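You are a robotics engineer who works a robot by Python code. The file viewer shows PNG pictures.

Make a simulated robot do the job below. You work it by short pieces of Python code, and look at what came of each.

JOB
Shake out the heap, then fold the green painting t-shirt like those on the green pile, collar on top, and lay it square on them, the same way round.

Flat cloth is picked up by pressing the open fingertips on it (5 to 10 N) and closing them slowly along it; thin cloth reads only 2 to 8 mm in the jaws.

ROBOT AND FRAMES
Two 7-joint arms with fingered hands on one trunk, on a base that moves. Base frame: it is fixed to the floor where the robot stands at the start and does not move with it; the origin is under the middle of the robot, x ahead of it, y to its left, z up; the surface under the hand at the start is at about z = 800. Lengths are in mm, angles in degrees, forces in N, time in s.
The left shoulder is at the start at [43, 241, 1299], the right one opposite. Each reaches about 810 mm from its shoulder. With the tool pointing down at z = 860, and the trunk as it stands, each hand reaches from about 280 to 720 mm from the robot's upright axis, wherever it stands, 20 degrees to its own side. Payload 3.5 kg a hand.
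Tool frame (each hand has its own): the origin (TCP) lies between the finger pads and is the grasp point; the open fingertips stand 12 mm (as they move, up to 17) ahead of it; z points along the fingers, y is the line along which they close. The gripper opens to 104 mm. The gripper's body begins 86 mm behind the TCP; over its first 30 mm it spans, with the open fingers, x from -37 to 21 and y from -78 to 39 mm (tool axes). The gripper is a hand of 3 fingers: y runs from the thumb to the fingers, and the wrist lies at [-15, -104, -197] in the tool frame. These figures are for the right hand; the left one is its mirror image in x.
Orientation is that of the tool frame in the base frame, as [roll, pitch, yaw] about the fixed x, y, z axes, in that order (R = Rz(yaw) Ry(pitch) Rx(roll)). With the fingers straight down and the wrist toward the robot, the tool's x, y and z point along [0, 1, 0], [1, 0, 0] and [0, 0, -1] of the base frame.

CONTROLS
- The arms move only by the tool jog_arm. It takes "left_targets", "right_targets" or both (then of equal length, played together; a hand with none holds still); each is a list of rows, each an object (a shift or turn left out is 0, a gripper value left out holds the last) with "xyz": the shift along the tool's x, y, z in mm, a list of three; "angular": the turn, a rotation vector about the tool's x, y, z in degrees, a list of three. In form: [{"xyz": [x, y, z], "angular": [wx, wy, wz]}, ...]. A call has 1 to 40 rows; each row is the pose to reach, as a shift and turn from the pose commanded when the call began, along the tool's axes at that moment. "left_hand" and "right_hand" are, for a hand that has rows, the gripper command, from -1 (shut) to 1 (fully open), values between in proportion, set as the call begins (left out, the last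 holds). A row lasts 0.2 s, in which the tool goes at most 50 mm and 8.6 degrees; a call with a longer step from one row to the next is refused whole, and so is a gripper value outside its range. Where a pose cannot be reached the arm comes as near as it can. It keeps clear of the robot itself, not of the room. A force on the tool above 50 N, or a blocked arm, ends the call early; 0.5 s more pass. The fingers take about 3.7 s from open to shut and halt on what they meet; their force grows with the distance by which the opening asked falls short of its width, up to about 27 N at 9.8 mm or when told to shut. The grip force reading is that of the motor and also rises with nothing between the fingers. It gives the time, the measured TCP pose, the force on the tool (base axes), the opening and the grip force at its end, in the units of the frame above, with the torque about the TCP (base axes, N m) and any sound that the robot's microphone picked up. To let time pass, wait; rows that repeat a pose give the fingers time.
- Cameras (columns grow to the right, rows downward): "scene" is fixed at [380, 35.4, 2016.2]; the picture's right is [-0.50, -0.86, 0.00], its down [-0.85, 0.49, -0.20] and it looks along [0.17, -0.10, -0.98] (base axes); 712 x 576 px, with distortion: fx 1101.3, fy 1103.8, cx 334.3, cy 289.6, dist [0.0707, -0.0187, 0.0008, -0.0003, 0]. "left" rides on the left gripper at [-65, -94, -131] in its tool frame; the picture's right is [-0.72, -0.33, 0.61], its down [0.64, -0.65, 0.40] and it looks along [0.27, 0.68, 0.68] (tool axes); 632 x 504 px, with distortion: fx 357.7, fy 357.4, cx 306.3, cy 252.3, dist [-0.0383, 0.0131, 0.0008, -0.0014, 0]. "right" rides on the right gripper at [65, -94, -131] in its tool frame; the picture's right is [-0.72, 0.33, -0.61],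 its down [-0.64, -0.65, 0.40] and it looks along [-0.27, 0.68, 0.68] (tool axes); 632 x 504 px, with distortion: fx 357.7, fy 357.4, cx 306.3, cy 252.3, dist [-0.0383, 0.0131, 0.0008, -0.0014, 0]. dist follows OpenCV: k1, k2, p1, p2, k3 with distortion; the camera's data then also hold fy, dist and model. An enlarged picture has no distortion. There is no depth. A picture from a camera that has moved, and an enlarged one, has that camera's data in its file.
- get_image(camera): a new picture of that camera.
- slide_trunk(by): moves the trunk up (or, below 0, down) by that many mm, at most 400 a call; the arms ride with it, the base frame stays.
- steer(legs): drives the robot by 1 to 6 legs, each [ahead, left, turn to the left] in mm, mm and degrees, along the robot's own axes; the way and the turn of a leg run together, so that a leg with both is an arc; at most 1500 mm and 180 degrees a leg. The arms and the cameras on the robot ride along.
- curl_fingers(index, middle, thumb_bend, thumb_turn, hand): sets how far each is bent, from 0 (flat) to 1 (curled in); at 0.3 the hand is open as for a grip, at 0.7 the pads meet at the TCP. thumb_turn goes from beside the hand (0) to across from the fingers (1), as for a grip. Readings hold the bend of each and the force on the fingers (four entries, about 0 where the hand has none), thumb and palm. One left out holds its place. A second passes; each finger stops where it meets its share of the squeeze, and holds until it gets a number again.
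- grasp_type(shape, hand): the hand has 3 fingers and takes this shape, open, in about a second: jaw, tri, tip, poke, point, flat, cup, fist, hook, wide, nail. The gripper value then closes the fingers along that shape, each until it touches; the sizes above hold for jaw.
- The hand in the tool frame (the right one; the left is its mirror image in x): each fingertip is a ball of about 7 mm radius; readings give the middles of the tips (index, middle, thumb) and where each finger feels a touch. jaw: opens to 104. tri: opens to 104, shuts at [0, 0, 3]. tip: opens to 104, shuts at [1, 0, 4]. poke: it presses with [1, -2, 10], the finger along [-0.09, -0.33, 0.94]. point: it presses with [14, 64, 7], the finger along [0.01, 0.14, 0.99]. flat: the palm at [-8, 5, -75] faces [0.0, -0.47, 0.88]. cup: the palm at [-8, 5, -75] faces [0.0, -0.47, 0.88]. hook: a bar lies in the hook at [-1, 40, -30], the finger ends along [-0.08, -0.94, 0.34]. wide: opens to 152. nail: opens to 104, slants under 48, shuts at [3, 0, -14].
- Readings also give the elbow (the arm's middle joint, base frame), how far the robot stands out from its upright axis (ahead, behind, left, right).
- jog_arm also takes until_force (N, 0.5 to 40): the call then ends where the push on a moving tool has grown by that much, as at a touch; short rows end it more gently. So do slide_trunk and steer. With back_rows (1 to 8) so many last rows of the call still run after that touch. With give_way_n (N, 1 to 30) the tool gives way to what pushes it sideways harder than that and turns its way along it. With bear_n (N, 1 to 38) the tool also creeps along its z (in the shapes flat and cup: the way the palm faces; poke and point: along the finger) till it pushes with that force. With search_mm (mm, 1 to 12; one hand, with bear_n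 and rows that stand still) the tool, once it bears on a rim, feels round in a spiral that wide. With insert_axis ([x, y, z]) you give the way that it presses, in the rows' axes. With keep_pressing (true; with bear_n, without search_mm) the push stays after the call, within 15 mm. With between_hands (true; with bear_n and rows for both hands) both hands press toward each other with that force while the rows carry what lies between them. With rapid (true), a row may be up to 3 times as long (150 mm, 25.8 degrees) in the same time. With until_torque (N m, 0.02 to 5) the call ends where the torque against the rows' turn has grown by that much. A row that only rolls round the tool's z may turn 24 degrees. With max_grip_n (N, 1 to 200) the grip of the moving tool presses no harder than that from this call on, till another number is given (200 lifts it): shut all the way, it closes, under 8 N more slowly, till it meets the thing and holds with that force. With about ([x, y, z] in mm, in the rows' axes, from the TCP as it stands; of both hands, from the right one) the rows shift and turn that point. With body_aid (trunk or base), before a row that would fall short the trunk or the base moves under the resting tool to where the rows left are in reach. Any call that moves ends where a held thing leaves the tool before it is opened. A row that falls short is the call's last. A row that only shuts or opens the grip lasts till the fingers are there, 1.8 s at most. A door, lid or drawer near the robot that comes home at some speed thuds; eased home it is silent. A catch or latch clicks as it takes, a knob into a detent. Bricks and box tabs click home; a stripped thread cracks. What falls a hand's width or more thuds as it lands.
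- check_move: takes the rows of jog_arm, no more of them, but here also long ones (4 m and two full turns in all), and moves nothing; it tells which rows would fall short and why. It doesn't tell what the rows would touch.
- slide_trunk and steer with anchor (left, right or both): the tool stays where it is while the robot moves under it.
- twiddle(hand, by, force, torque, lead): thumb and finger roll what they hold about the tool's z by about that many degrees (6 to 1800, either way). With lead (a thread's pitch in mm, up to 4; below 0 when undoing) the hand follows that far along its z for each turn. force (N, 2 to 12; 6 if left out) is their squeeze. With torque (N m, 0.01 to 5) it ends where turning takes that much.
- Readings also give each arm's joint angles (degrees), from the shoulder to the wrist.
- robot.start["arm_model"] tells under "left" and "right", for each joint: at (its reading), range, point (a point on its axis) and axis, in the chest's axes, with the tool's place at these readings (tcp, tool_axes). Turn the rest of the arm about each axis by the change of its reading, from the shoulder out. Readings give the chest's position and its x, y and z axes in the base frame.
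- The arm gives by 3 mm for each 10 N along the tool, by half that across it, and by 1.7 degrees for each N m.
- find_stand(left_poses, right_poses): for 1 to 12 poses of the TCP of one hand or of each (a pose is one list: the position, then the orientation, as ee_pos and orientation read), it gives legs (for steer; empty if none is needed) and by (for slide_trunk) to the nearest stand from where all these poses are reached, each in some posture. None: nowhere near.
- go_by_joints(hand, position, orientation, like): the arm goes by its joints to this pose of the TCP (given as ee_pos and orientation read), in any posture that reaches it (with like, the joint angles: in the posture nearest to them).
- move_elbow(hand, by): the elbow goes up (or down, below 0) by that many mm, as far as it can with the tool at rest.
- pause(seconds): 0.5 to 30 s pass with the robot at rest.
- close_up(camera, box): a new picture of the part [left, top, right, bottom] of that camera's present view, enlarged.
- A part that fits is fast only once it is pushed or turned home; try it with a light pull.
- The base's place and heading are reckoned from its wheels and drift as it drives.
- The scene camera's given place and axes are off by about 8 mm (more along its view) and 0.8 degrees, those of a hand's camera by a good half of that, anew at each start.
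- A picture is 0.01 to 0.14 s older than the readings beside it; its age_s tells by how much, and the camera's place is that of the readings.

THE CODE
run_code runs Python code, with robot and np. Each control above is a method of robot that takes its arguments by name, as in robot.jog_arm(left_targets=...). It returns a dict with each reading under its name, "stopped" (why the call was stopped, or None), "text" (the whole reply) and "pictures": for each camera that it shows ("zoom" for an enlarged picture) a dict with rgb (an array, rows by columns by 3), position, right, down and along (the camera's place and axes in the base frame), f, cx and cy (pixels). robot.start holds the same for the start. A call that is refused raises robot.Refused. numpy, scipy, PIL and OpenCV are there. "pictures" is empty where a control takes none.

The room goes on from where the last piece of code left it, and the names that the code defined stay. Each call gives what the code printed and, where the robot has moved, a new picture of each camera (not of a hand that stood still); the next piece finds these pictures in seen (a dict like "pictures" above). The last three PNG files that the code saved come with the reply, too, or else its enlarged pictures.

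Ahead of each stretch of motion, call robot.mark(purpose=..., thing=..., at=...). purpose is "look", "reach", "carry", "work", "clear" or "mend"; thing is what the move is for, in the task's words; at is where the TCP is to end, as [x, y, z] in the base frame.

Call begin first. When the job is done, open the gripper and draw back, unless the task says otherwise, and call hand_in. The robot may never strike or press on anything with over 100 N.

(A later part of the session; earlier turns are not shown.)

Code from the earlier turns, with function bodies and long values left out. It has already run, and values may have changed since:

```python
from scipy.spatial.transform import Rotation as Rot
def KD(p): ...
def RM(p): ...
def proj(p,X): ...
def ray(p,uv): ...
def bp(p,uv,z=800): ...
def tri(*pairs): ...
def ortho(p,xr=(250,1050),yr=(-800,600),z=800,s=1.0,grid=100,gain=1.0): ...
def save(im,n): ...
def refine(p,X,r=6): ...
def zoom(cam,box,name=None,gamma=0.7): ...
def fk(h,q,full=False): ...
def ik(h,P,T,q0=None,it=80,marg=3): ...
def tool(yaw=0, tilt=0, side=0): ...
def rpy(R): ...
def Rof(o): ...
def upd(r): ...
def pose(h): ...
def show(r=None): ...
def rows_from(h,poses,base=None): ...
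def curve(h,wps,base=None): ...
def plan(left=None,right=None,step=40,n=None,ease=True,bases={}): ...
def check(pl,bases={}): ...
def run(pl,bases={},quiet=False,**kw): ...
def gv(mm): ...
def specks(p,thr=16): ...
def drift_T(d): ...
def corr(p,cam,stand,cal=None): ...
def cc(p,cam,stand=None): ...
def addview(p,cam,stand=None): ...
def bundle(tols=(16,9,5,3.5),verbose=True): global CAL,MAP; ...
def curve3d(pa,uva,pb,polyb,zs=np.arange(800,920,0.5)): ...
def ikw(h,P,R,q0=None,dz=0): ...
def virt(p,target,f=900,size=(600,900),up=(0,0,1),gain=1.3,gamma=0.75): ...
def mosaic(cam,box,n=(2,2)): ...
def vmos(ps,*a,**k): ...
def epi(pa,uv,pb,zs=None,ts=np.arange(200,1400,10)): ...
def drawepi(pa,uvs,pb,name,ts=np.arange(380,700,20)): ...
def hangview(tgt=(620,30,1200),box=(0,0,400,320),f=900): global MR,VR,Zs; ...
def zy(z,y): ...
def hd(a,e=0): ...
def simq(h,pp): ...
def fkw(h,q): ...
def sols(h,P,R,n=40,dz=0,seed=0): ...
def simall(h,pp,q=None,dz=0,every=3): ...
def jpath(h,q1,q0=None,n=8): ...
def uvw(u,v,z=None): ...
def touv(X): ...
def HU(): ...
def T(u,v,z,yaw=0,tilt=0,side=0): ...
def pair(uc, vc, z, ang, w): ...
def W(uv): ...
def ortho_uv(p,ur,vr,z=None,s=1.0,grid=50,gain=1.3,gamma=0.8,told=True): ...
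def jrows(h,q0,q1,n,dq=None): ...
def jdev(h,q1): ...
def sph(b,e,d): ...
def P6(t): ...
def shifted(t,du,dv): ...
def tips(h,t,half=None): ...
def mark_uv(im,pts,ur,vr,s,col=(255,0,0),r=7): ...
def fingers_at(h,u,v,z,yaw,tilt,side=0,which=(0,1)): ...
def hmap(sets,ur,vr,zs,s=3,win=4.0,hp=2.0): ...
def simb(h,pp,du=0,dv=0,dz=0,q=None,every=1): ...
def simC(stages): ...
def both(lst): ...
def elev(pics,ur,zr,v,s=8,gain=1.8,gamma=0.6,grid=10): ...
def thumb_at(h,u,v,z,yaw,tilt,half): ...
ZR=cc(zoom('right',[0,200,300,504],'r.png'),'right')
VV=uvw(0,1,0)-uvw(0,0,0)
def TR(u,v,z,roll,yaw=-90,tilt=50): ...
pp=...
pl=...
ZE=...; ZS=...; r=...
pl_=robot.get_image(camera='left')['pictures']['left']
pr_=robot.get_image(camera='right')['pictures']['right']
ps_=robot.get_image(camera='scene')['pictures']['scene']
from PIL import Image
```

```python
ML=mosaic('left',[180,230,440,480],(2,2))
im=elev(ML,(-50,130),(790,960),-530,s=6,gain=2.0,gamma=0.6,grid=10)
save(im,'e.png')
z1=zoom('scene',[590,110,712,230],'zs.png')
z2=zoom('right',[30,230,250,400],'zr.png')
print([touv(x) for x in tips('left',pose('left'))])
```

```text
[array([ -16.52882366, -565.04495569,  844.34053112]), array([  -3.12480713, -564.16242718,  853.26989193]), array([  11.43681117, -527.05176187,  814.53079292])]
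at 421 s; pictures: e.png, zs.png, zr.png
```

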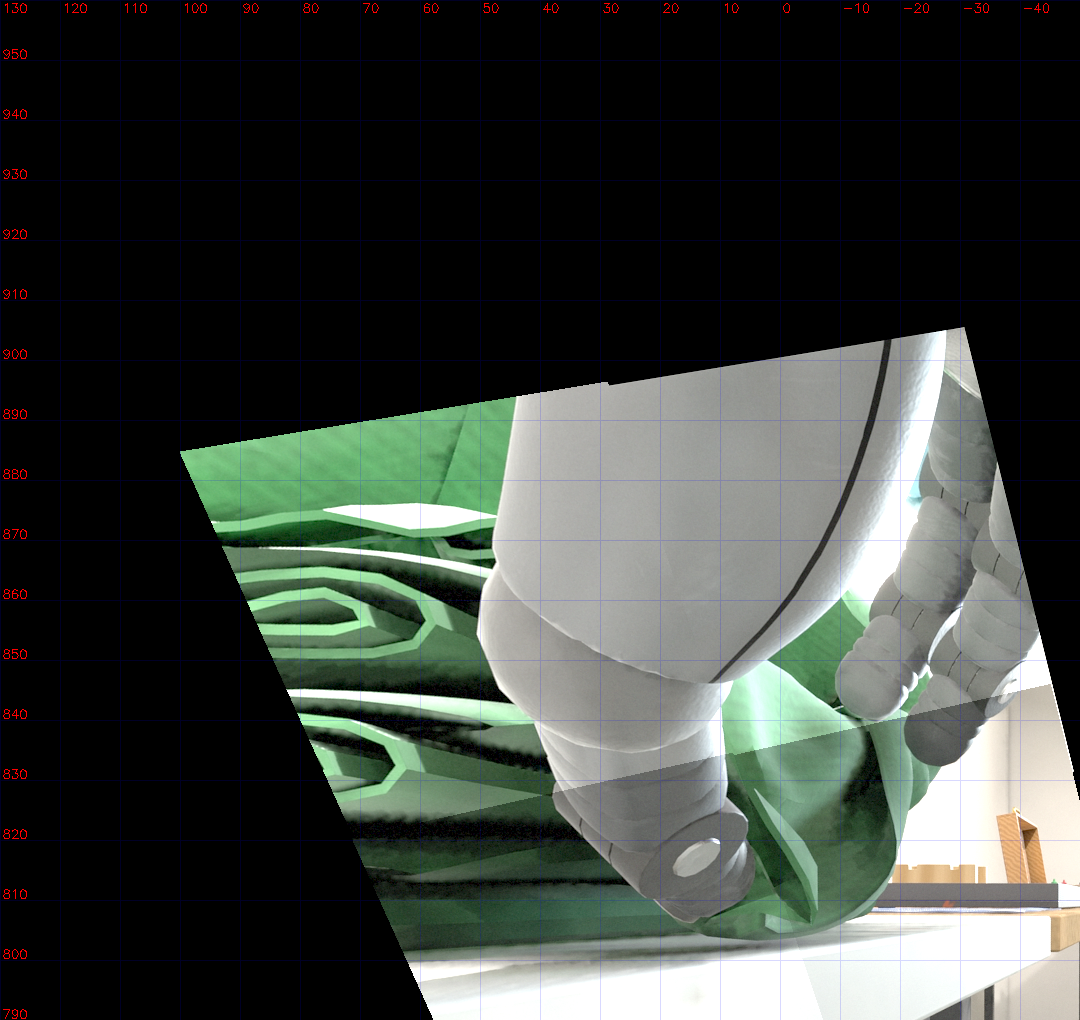

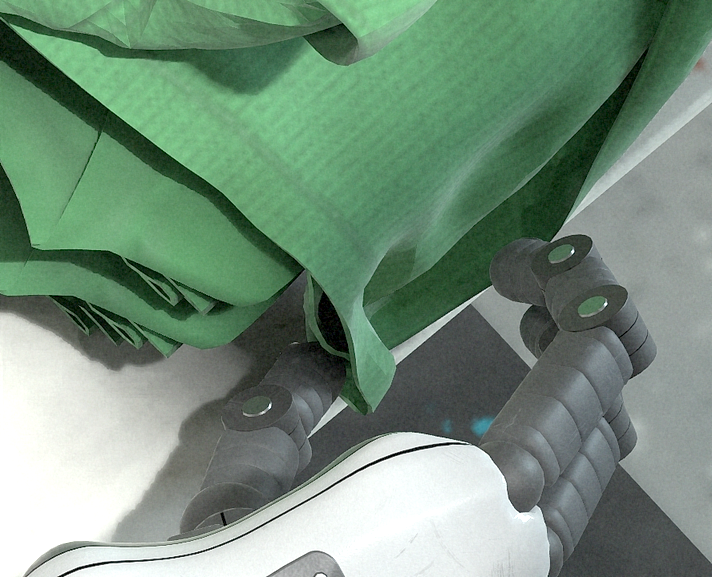

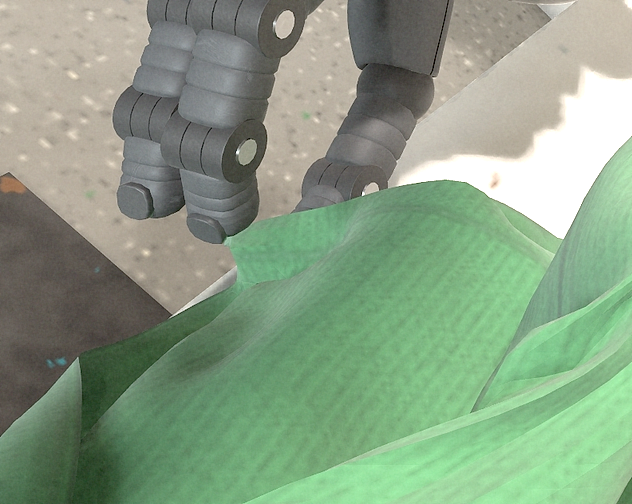

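```python
tg=TR(-4,-547,833,-35,tilt=48)
robot.mark(purpose='mend',thing='near side flap of the green t-shirt',at=[float(x) for x in uvw(-4,-547,833)])
pl=plan(left=[tg],n=11)
r=check(pl); print(r['text'][:200])
r=run(pl,left_hand=-1)
print([touv(x) for x in tips('left',pose('left'))])
ML=mosaic('left',[180,230,440,480],(2,2))
save(elev(ML,(-50,130),(790,960),-540,s=6,gain=2.0,gamma=0.6,grid=10),'e.png')
z1=zoom('scene',[590,110,712,230],'zs.png')
z2=zoom('right',[30,230,250,400],'zr.png')
```

```text
every row is in reach
left fingertips at the last pose, as now bent (base frame): [[516.0, -479.0, 844.0], [529.0, -476.0, 853.0], [536.0, -436.0, 814.0]]
every row is in reach
left fingertips at the last pose, as now bent (base frame): [[516.0, -479.0, 844.0], [529.0, -476.0, 853.0], [536.0, -436.0, 814.0]]
left at [ 526.5 -454.9  832.9] err [ 0.2  0.2 -0.1] rot err 0.2 F [1.6, 1.7, -1.4] open 0.0 grip 26.8 q [-10.3, 44.4, -26.0, 109.6, 127.2, -53.4, -143.5]
t 425.6 stopped None []
[array([  -7.09595346, -548.24009278,  827.36258951]), array([   4.26822306, -551.62688379,  839.53448906]), array([ 2.02744977e-01, -5.46225337e+02,  8.31763699e+02])]
at 426 s; pictures: scene, left, e.png, zs.png, zr.png
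```

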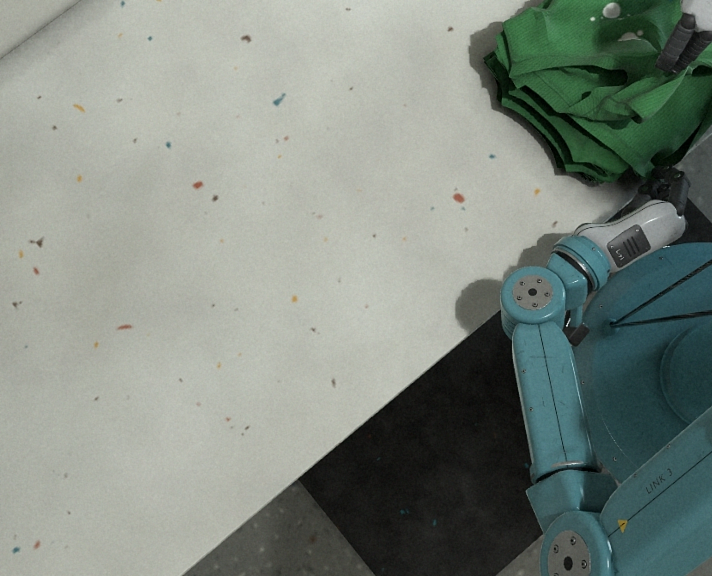

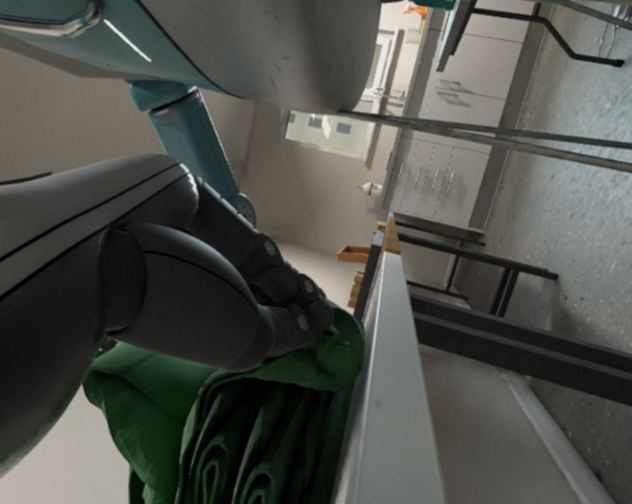

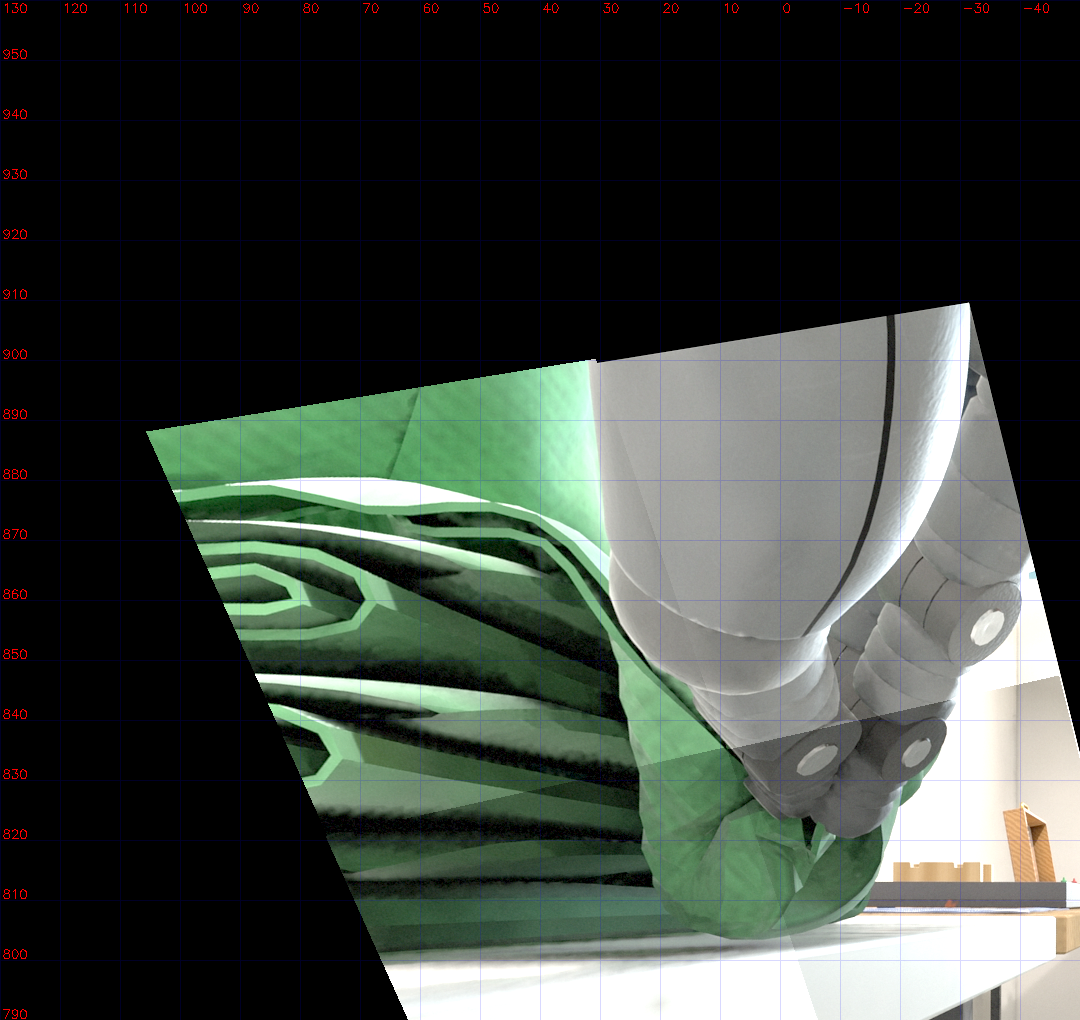

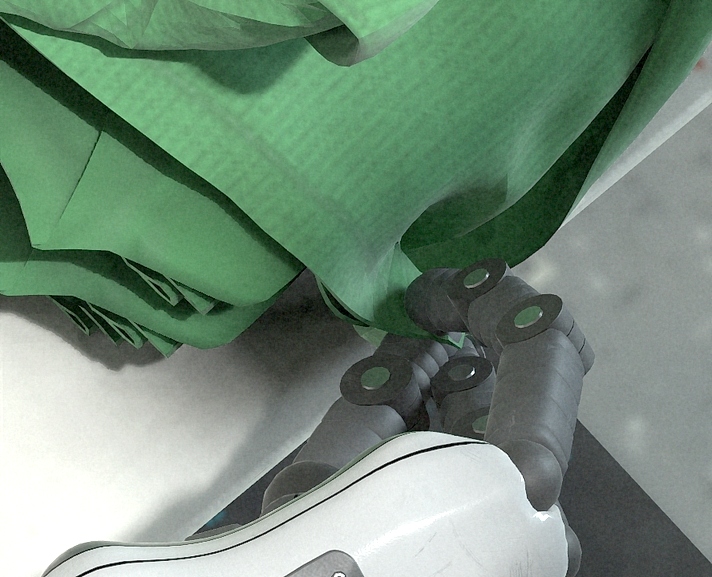

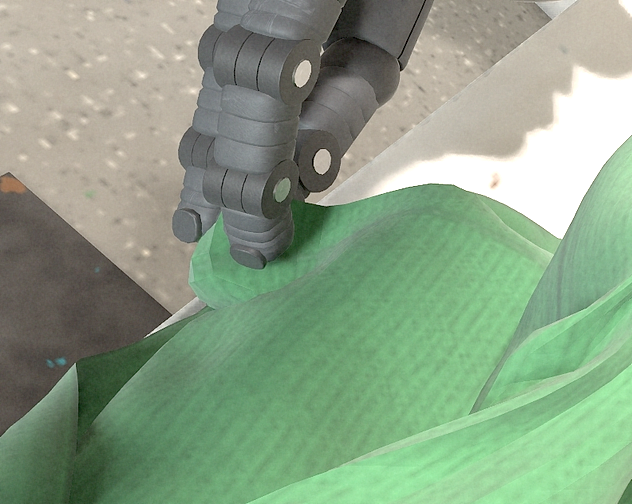

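```python
robot.mark(purpose='mend',thing='near side flap of the green t-shirt',at=[float(x) for x in uvw(30,-522,912)])
W=[TR(-14,-538,865,-12,tilt=49),TR(-4,-529,897,15),TR(30,-522,912,45)]
pl=plan(left=W,n=16)
r=check(pl); print(r['text'][:200])
if 'every row' in r['text']:
    r=run(pl)
print([touv(x).round(1) for x in tips('left',pose('left'))])
ML=mosaic('left',[100,150,480,500],(2,2))
save(elev(ML,(-50,130),(790,980),-530,s=5,gain=2.0,gamma=0.6,grid=10),'e.png')
z1=zoom('scene',[560,60,712,210],'zs.png')
z2=zoom('right',[0,200,320,450],'zr.png')
```

```text
every row is in reach
left fingertips at the last pose, as now bent (base frame): [[548.0, -427.0, 914.0], [563.0, -427.0, 905.0], [554.0, -424.0, 907.0]]
every row is in reach
left fingertips at the last pose, as now bent (base frame): [[548.0, -427.0, 914.0], [563.0, -427.0, 905.0], [554.0, -424.0, 907.0]]
left at [ 554.6 -424.1  912.1] err [-0.  -0.3  0.1] rot err 0.2 F [0.6, -0.2, 1.4] open 0.0 grip 27.0 q [15.9, 54.2, -41.1, 103.2, 144.6, -56.9, -61.9]
t 429.4 stopped None []
[array([  23.5, -519.1,  912.1]), array([  38.9, -530.7,  905.9]), array([  33.2, -524.4,  909.7])]
at 429 s; pictures: scene, left, e.png, zs.png, zr.png
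```

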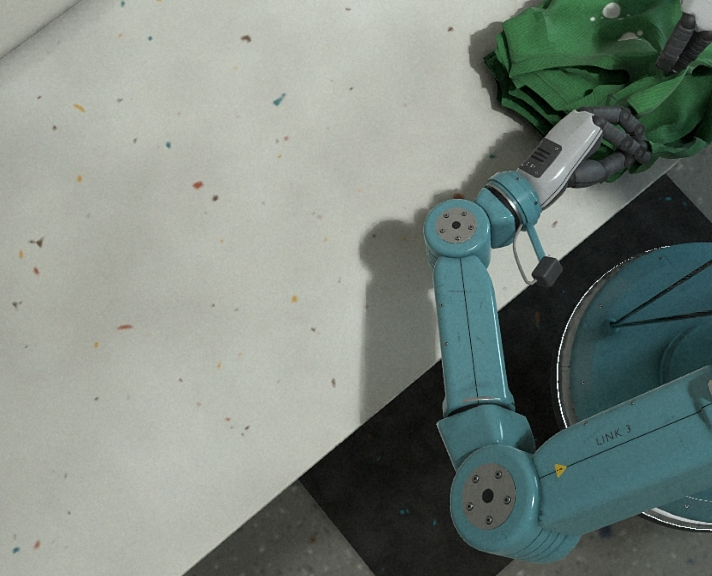

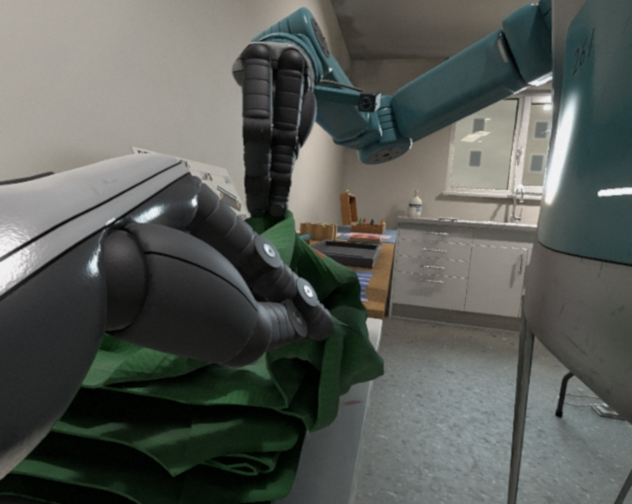

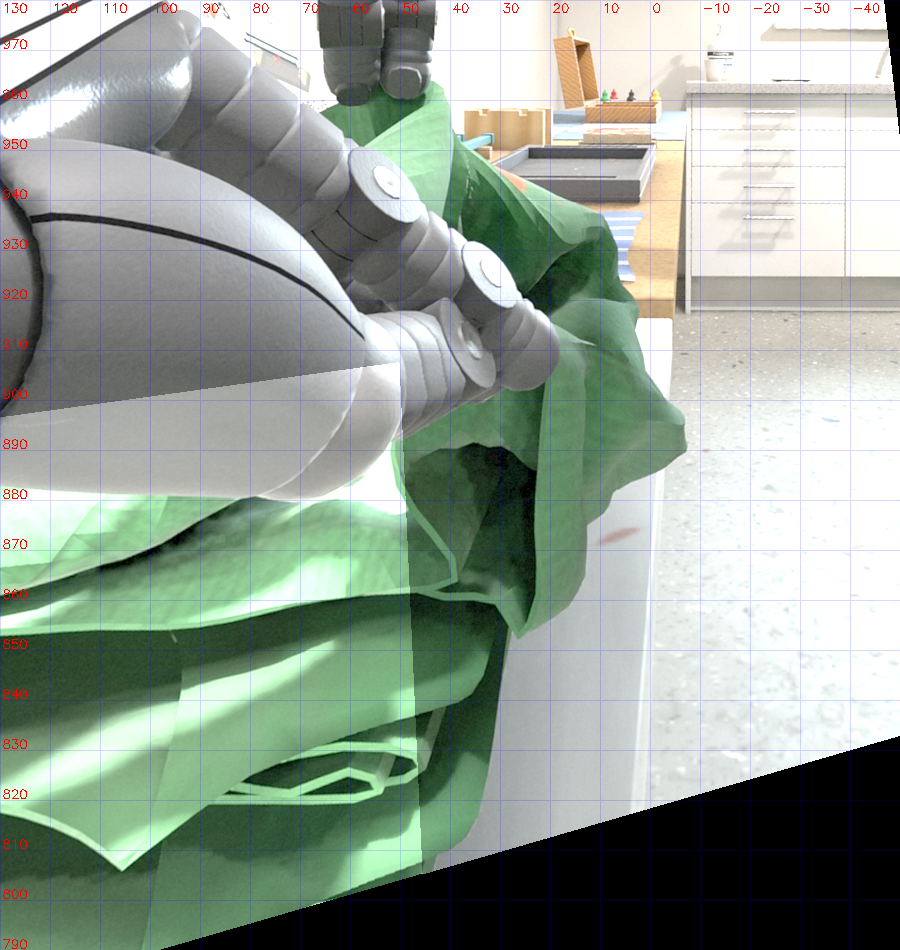

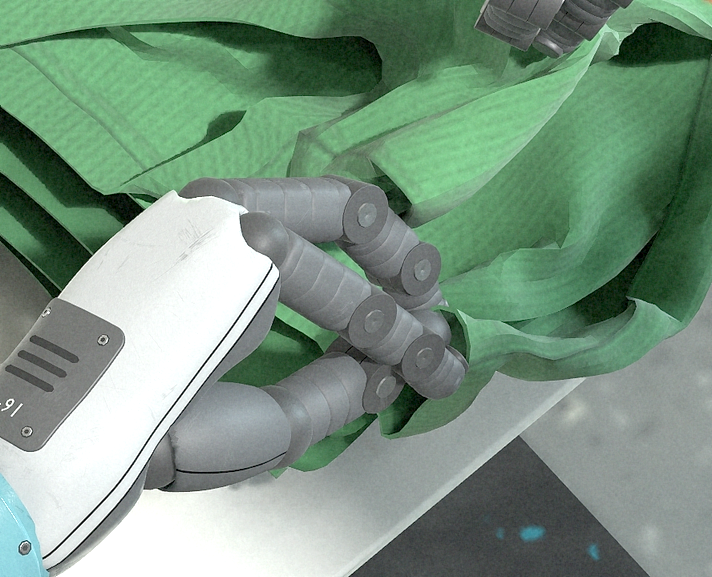

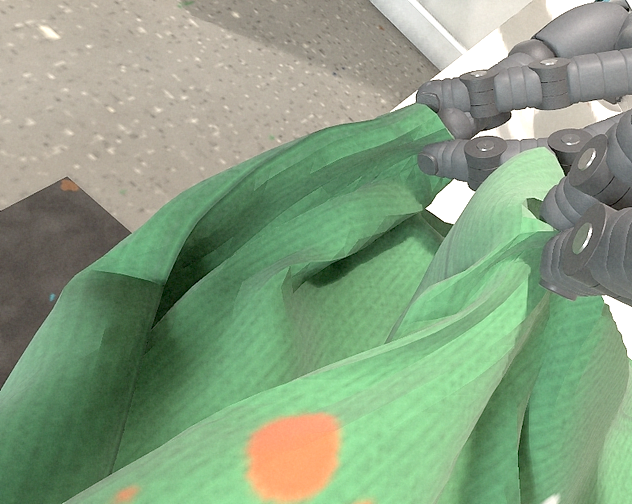

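```python
z0=zoom('left',[230,260,410,440],'zl.png',gamma=0.55)
z1=zoom('scene',[610,110,712,190],'zs.png')
z2=zoom('right',[100,220,280,370],'zr.png')
```

```text
at 429 s; pictures: zl.png, zs.png, zr.png
```

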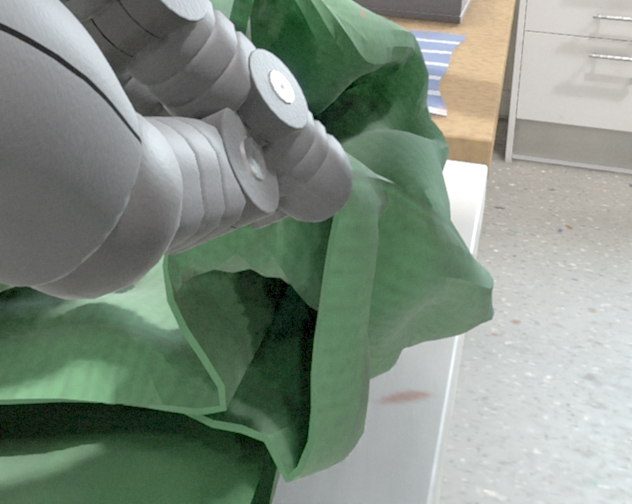

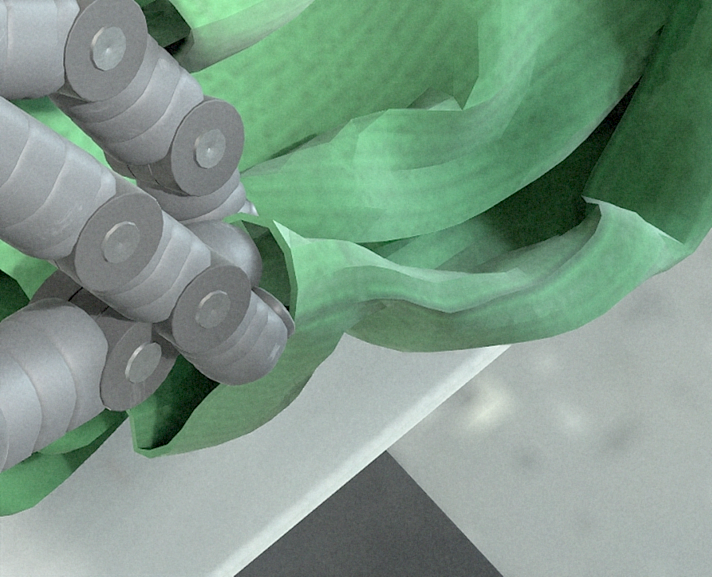

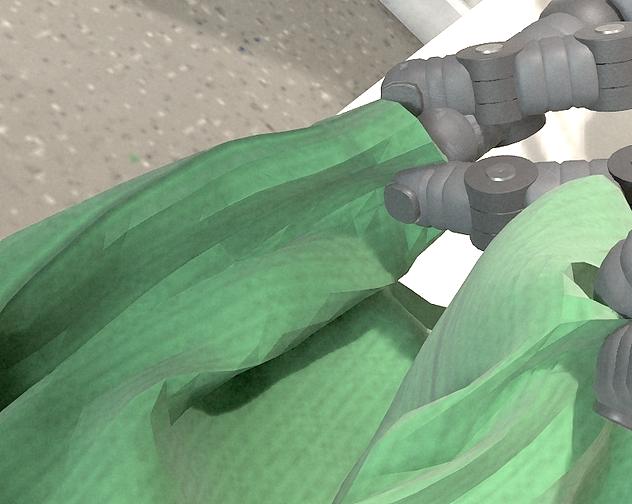

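```python
robot.mark(purpose='mend',thing='near side flap of the green t-shirt',at=[float(x) for x in uvw(73,-517,895)])
W=[TR(52,-520,907,54),TR(73,-517,895,62)]
pl=plan(left=W,n=10)
r=check(pl); print(r['text'][:200])
if 'every row' in r['text']:
    r=run(pl)
print([touv(x).round(1) for x in tips('left',pose('left'))])
ML=mosaic('left',[100,150,480,500],(2,2))
save(elev(ML,(-50,130),(790,980),-520,s=5,gain=2.0,gamma=0.6,grid=10),'e.png')
z1=zoom('scene',[560,60,712,210],'zs.png')
z2=zoom('right',[0,200,320,450],'zr.png')
```

```text
every row is in reach
left fingertips at the last pose, as now bent (base frame): [[588.0, -409.0, 897.0], [603.0, -417.0, 886.0], [598.0, -412.0, 892.0]]
every row is in reach
left fingertips at the last pose, as now bent (base frame): [[588.0, -409.0, 897.0], [603.0, -417.0, 886.0], [598.0, -412.0, 892.0]]
left at [ 595.3 -410.5  894.8] err [-0.4 -0.2 -0.2] rot err 0.3 F [0.7, 0.5, 1.7] open 0.0 grip 27.3 q [24.0, 46.3, -44.3, 86.5, 144.6, -65.5, -47.5]
t 431.7 stopped None []
[array([  66.4, -514. ,  896.6]), array([  79.3, -525.6,  886.3]), array([  76.6, -519.1,  891.5])]
at 432 s; pictures: scene, left, e.png, zs.png, zr.png
```

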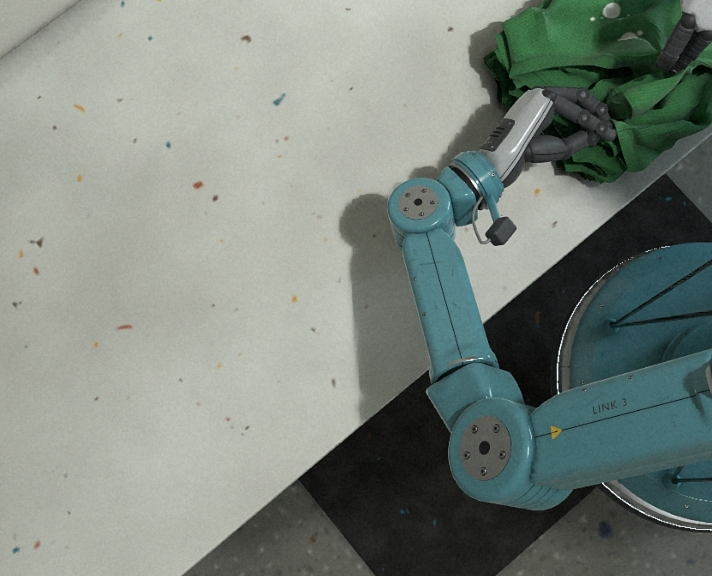

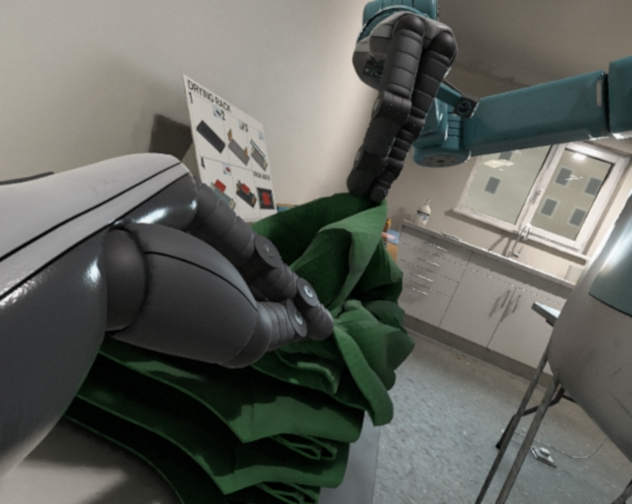

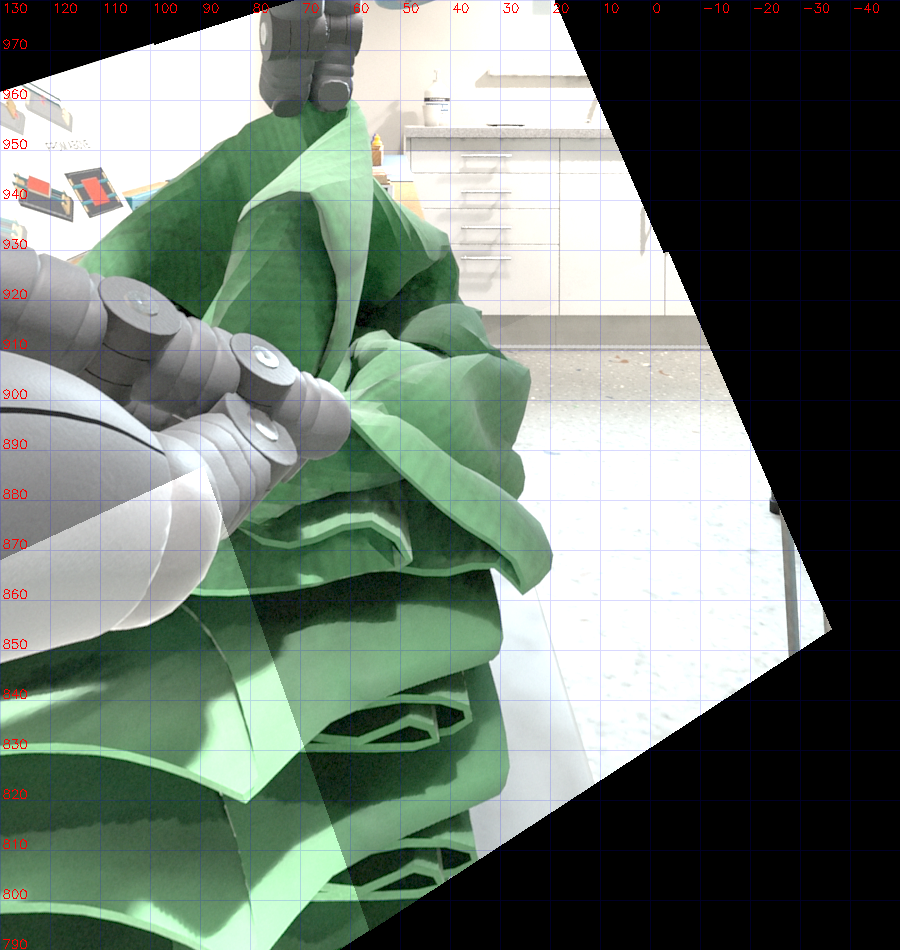

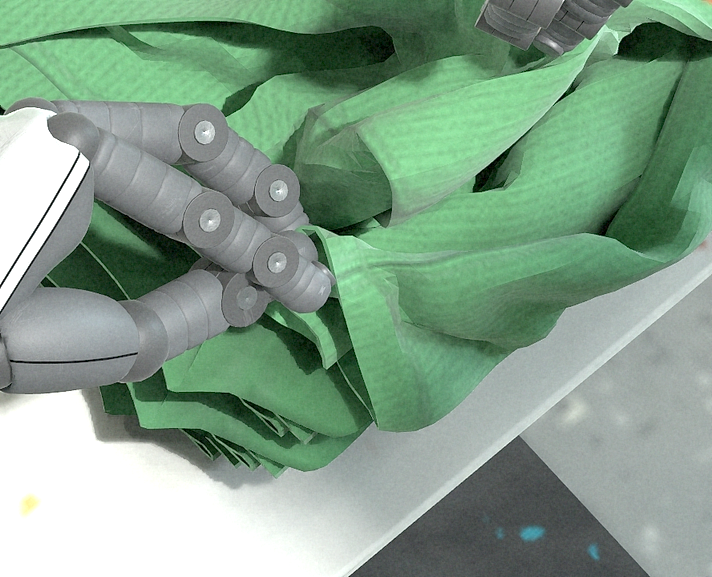

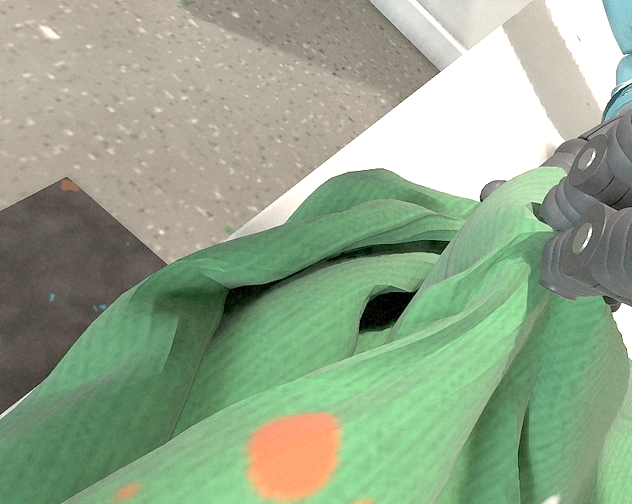

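```python
MSS=mosaic('scene',[460,0,712,210],(2,2)); save(ortho_uv(MSS,(-20,290),(-730,-440),z=872,s=3.0,grid=20,gain=1.6),'o.png')
MR=mosaic('right',[0,200,340,504],(2,2))
save(ortho_uv(MR,(-40,160),(-680,-480),z=885,s=4.0,grid=20,gain=1.3),'or.png')
```

```text
at 432 s; pictures: o.png, or.png
```

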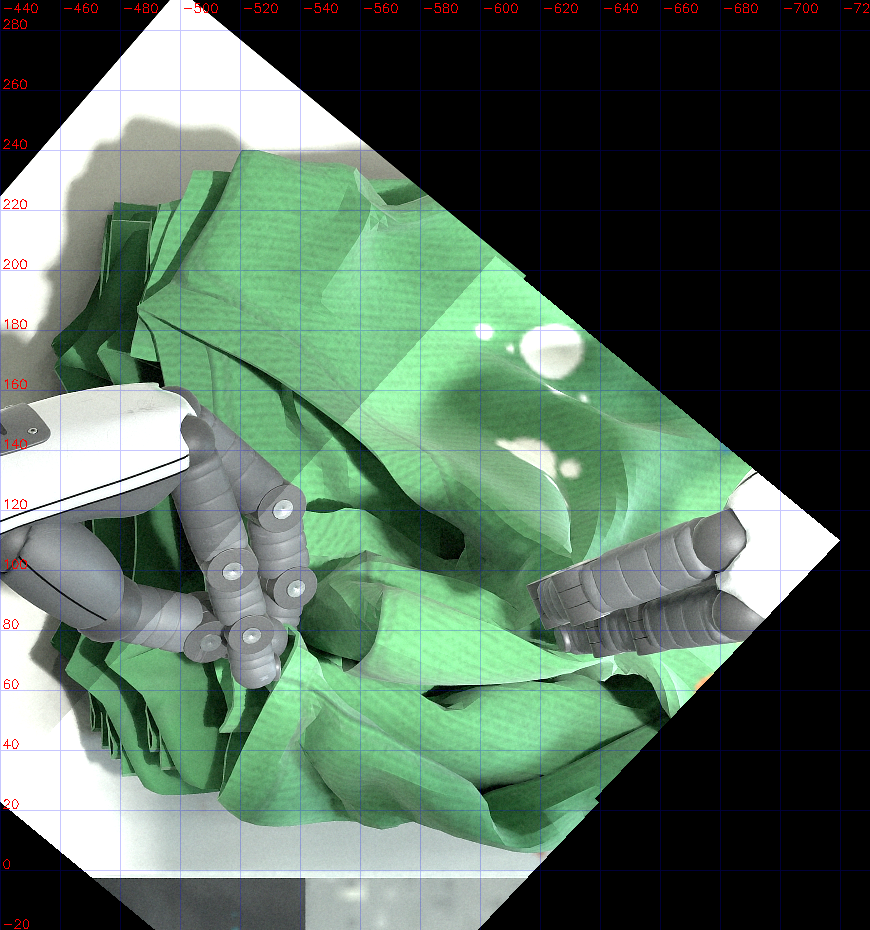

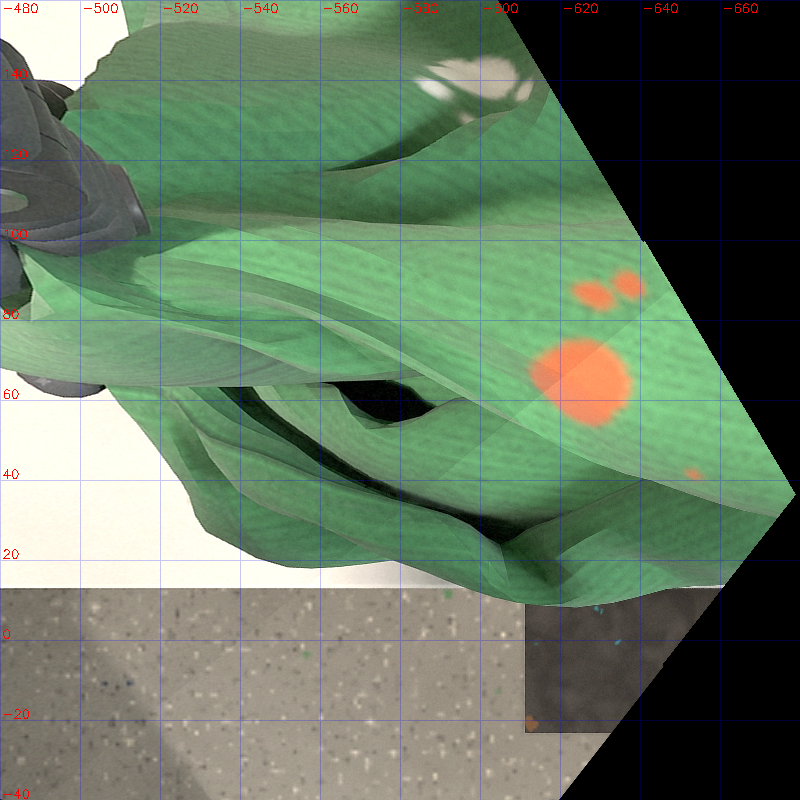

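```python
robot.mark(purpose='mend',thing='near side flap of the green t-shirt',at=[float(x) for x in uvw(93,-506,896)])
W=[TR(93,-506,896,60)]
pl=plan(left=W,n=7)
r=check(pl); print(r['text'][:200])
if 'every row' in r['text']:
    r=run(pl)
print([touv(x).round(1) for x in tips('left',pose('left'))])
ML=mosaic('left',[100,150,480,500],(2,2))
save(elev(ML,(-30,150),(790,980),-510,s=5,gain=2.0,gamma=0.6,grid=10),'e.png')
MSS=mosaic('scene',[460,0,712,210],(2,2)); save(ortho_uv(MSS,(-20,290),(-730,-440),z=872,s=3.0,grid=20,gain=1.6),'o.png')
MR=mosaic('right',[0,200,340,504],(2,2))
save(ortho_uv(MR,(-40,160),(-680,-480),z=885,s=4.0,grid=20,gain=1.3),'or.png')
```

```text
every row is in reach
left fingertips at the last pose, as now bent (base frame): [[606.0, -394.0, 898.0], [621.0, -402.0, 887.0], [617.0, -396.0, 893.0]]
every row is in reach
left fingertips at the last pose, as now bent (base frame): [[606.0, -394.0, 898.0], [621.0, -402.0, 887.0], [617.0, -396.0, 893.0]]
left at [ 613.4 -394.7  895.8] err [ 0.3  0.8 -0.2] rot err 0.3 F [0.4, -0.3, 1.3] open 0.0 grip 27.1 q [27.0, 45.0, -43.6, 81.6, 144.0, -69.0, -48.0]
t 433.8 stopped None []
[array([  87.2, -502.2,  897.4]), array([ 100.5, -513.7,  887.5]), array([  97.6, -507.2,  892.6])]
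at 434 s; pictures: scene, left, e.png, o.png, or.png
```

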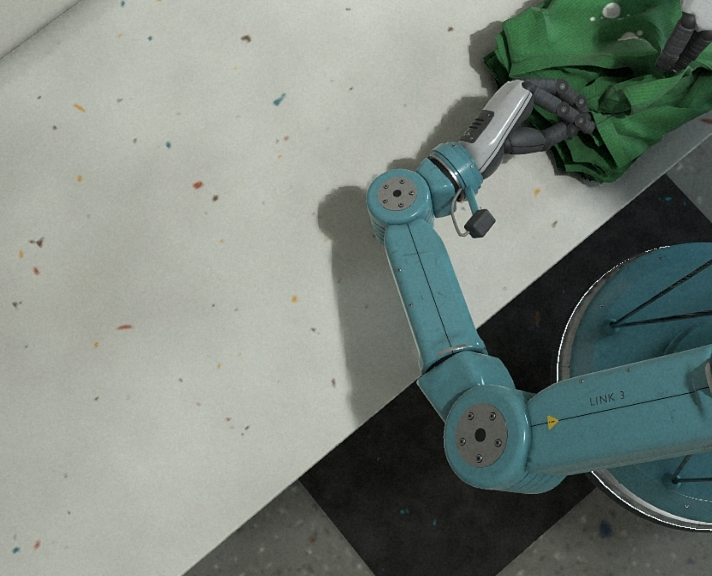

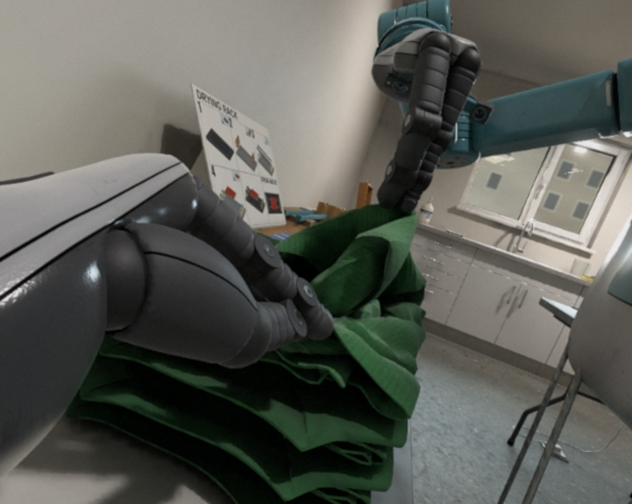

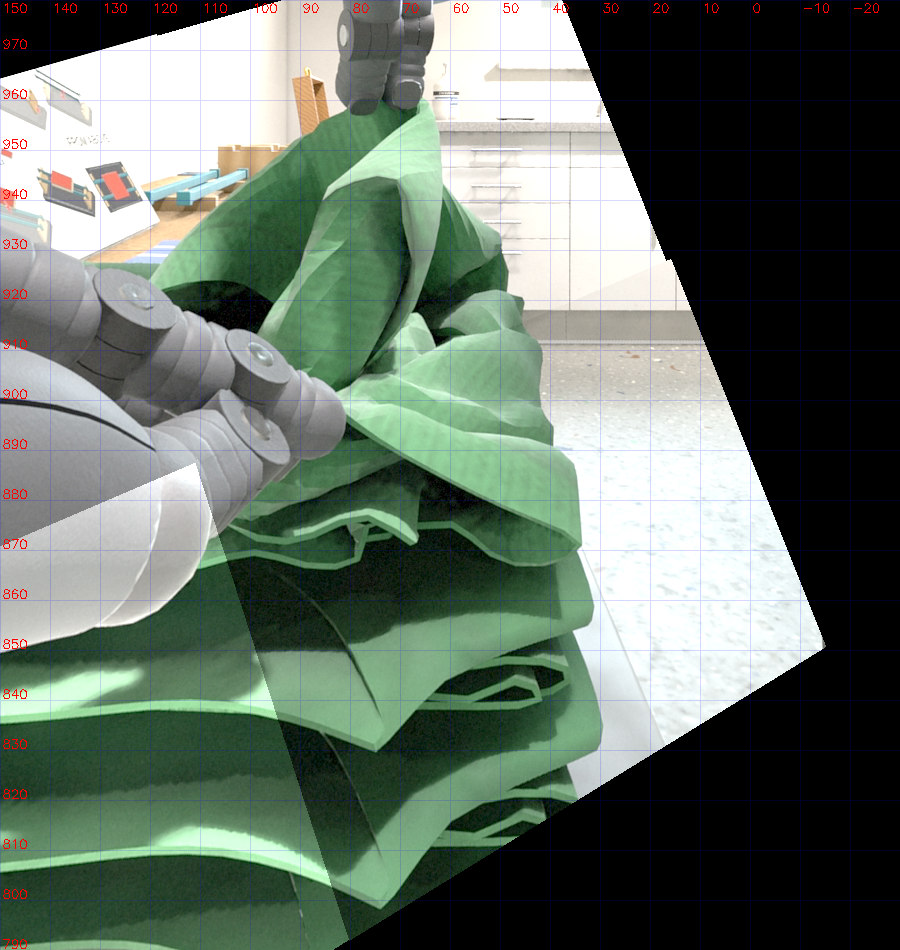

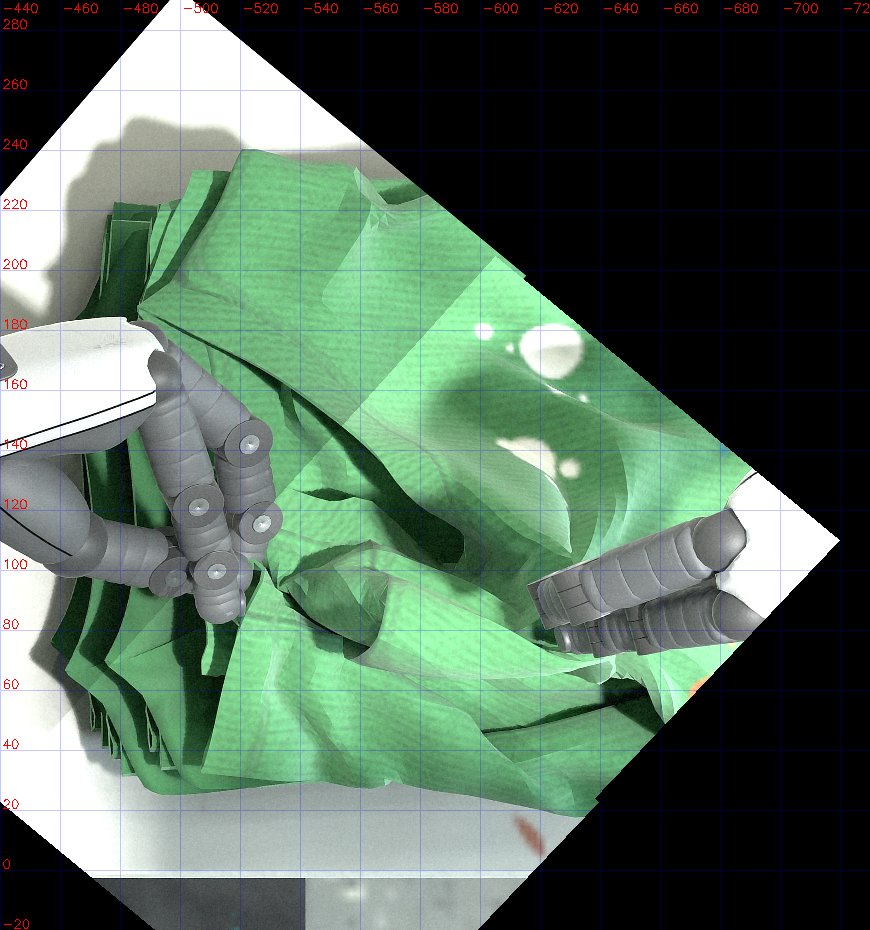

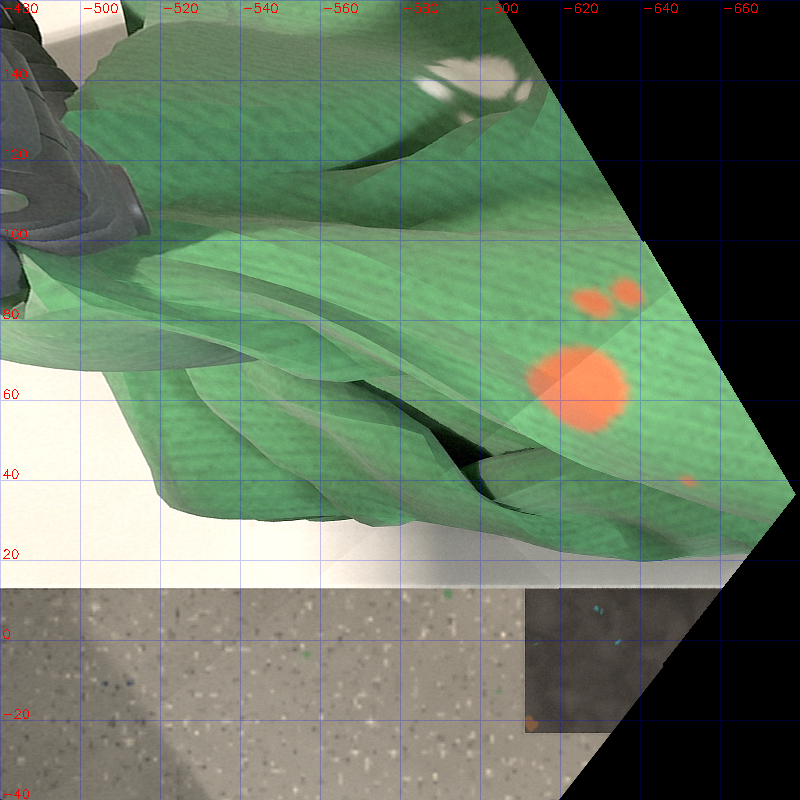

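```python
robot.mark(purpose='mend',thing='near side flap of the green t-shirt',at=[float(x) for x in uvw(100,-468,905)])
pl=plan(left=[TR(97,-502,894,60)],n=5)
r=run(pl,left_hand=gv(16))
print([touv(x).round(1) for x in tips('left',pose('left'))])
pl=plan(left=[TR(99,-485,897,58),TR(98,-462,908,48)],n=7)
r=check(pl); print(r['text'][:200])
if 'every row' in r['text']:
    r=run(pl)
print([touv(x).round(1) for x in tips('left',pose('left'))])
ML=mosaic('left',[100,150,480,500],(2,2))
save(elev(ML,(-10,170),(800,990),-520,s=5,gain=2.0,gamma=0.6,grid=10),'e.png')
MSS=mosaic('scene',[460,0,712,210],(2,2)); save(ortho_uv(MSS,(-20,290),(-730,-440),z=872,s=3.0,grid=20,gain=1.6),'o.png')
MR=mosaic('right',[0,200,340,504],(2,2))
save(ortho_uv(MR,(-40,160),(-680,-480),z=885,s=4.0,grid=20,gain=1.3),'or.png')
```

```text
left at [ 616.3 -391.6  894. ] err [ 0.1 -0.8  0. ] rot err 0.4 F [0.6, -0.3, 1.9] open 19.2 grip 0.0 q [28.0, 44.2, -43.8, 79.7, 143.8, -70.5, -48.2]
t 435.4 stopped None []
[array([ 100.7, -515.7,  903.9]), array([ 111. , -515.9,  889.5]), array([  83.8, -494.2,  885.9])]
every row is in reach
left fingertips at the last pose, as now bent (base frame): [[614.0, -363.0, 918.0], [626.0, -360.0, 907.0], [597.0, -346.0, 898.0]]
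every row is in reach
left fingertips at the last pose, as now bent (base frame): [[614.0, -363.0, 918.0], [626.0, -360.0, 907.0], [597.0, -346.0, 898.0]]
left at [ 608.8 -350.5  907.9] err [-0.4  0.9 -0.1] rot err 0.4 F [1.4, 0.0, 0.8] open 18.5 grip 0.0 q [25.1, 48.8, -37.3, 81.3, 144.7, -74.6, -58.3]
t 437.3 stopped None []
[array([  99.5, -473.8,  918.6]), array([ 112.6, -474.1,  906.7]), array([  87.5, -453.1,  897.9])]
at 437 s; pictures: scene, left, e.png, o.png, or.png
```

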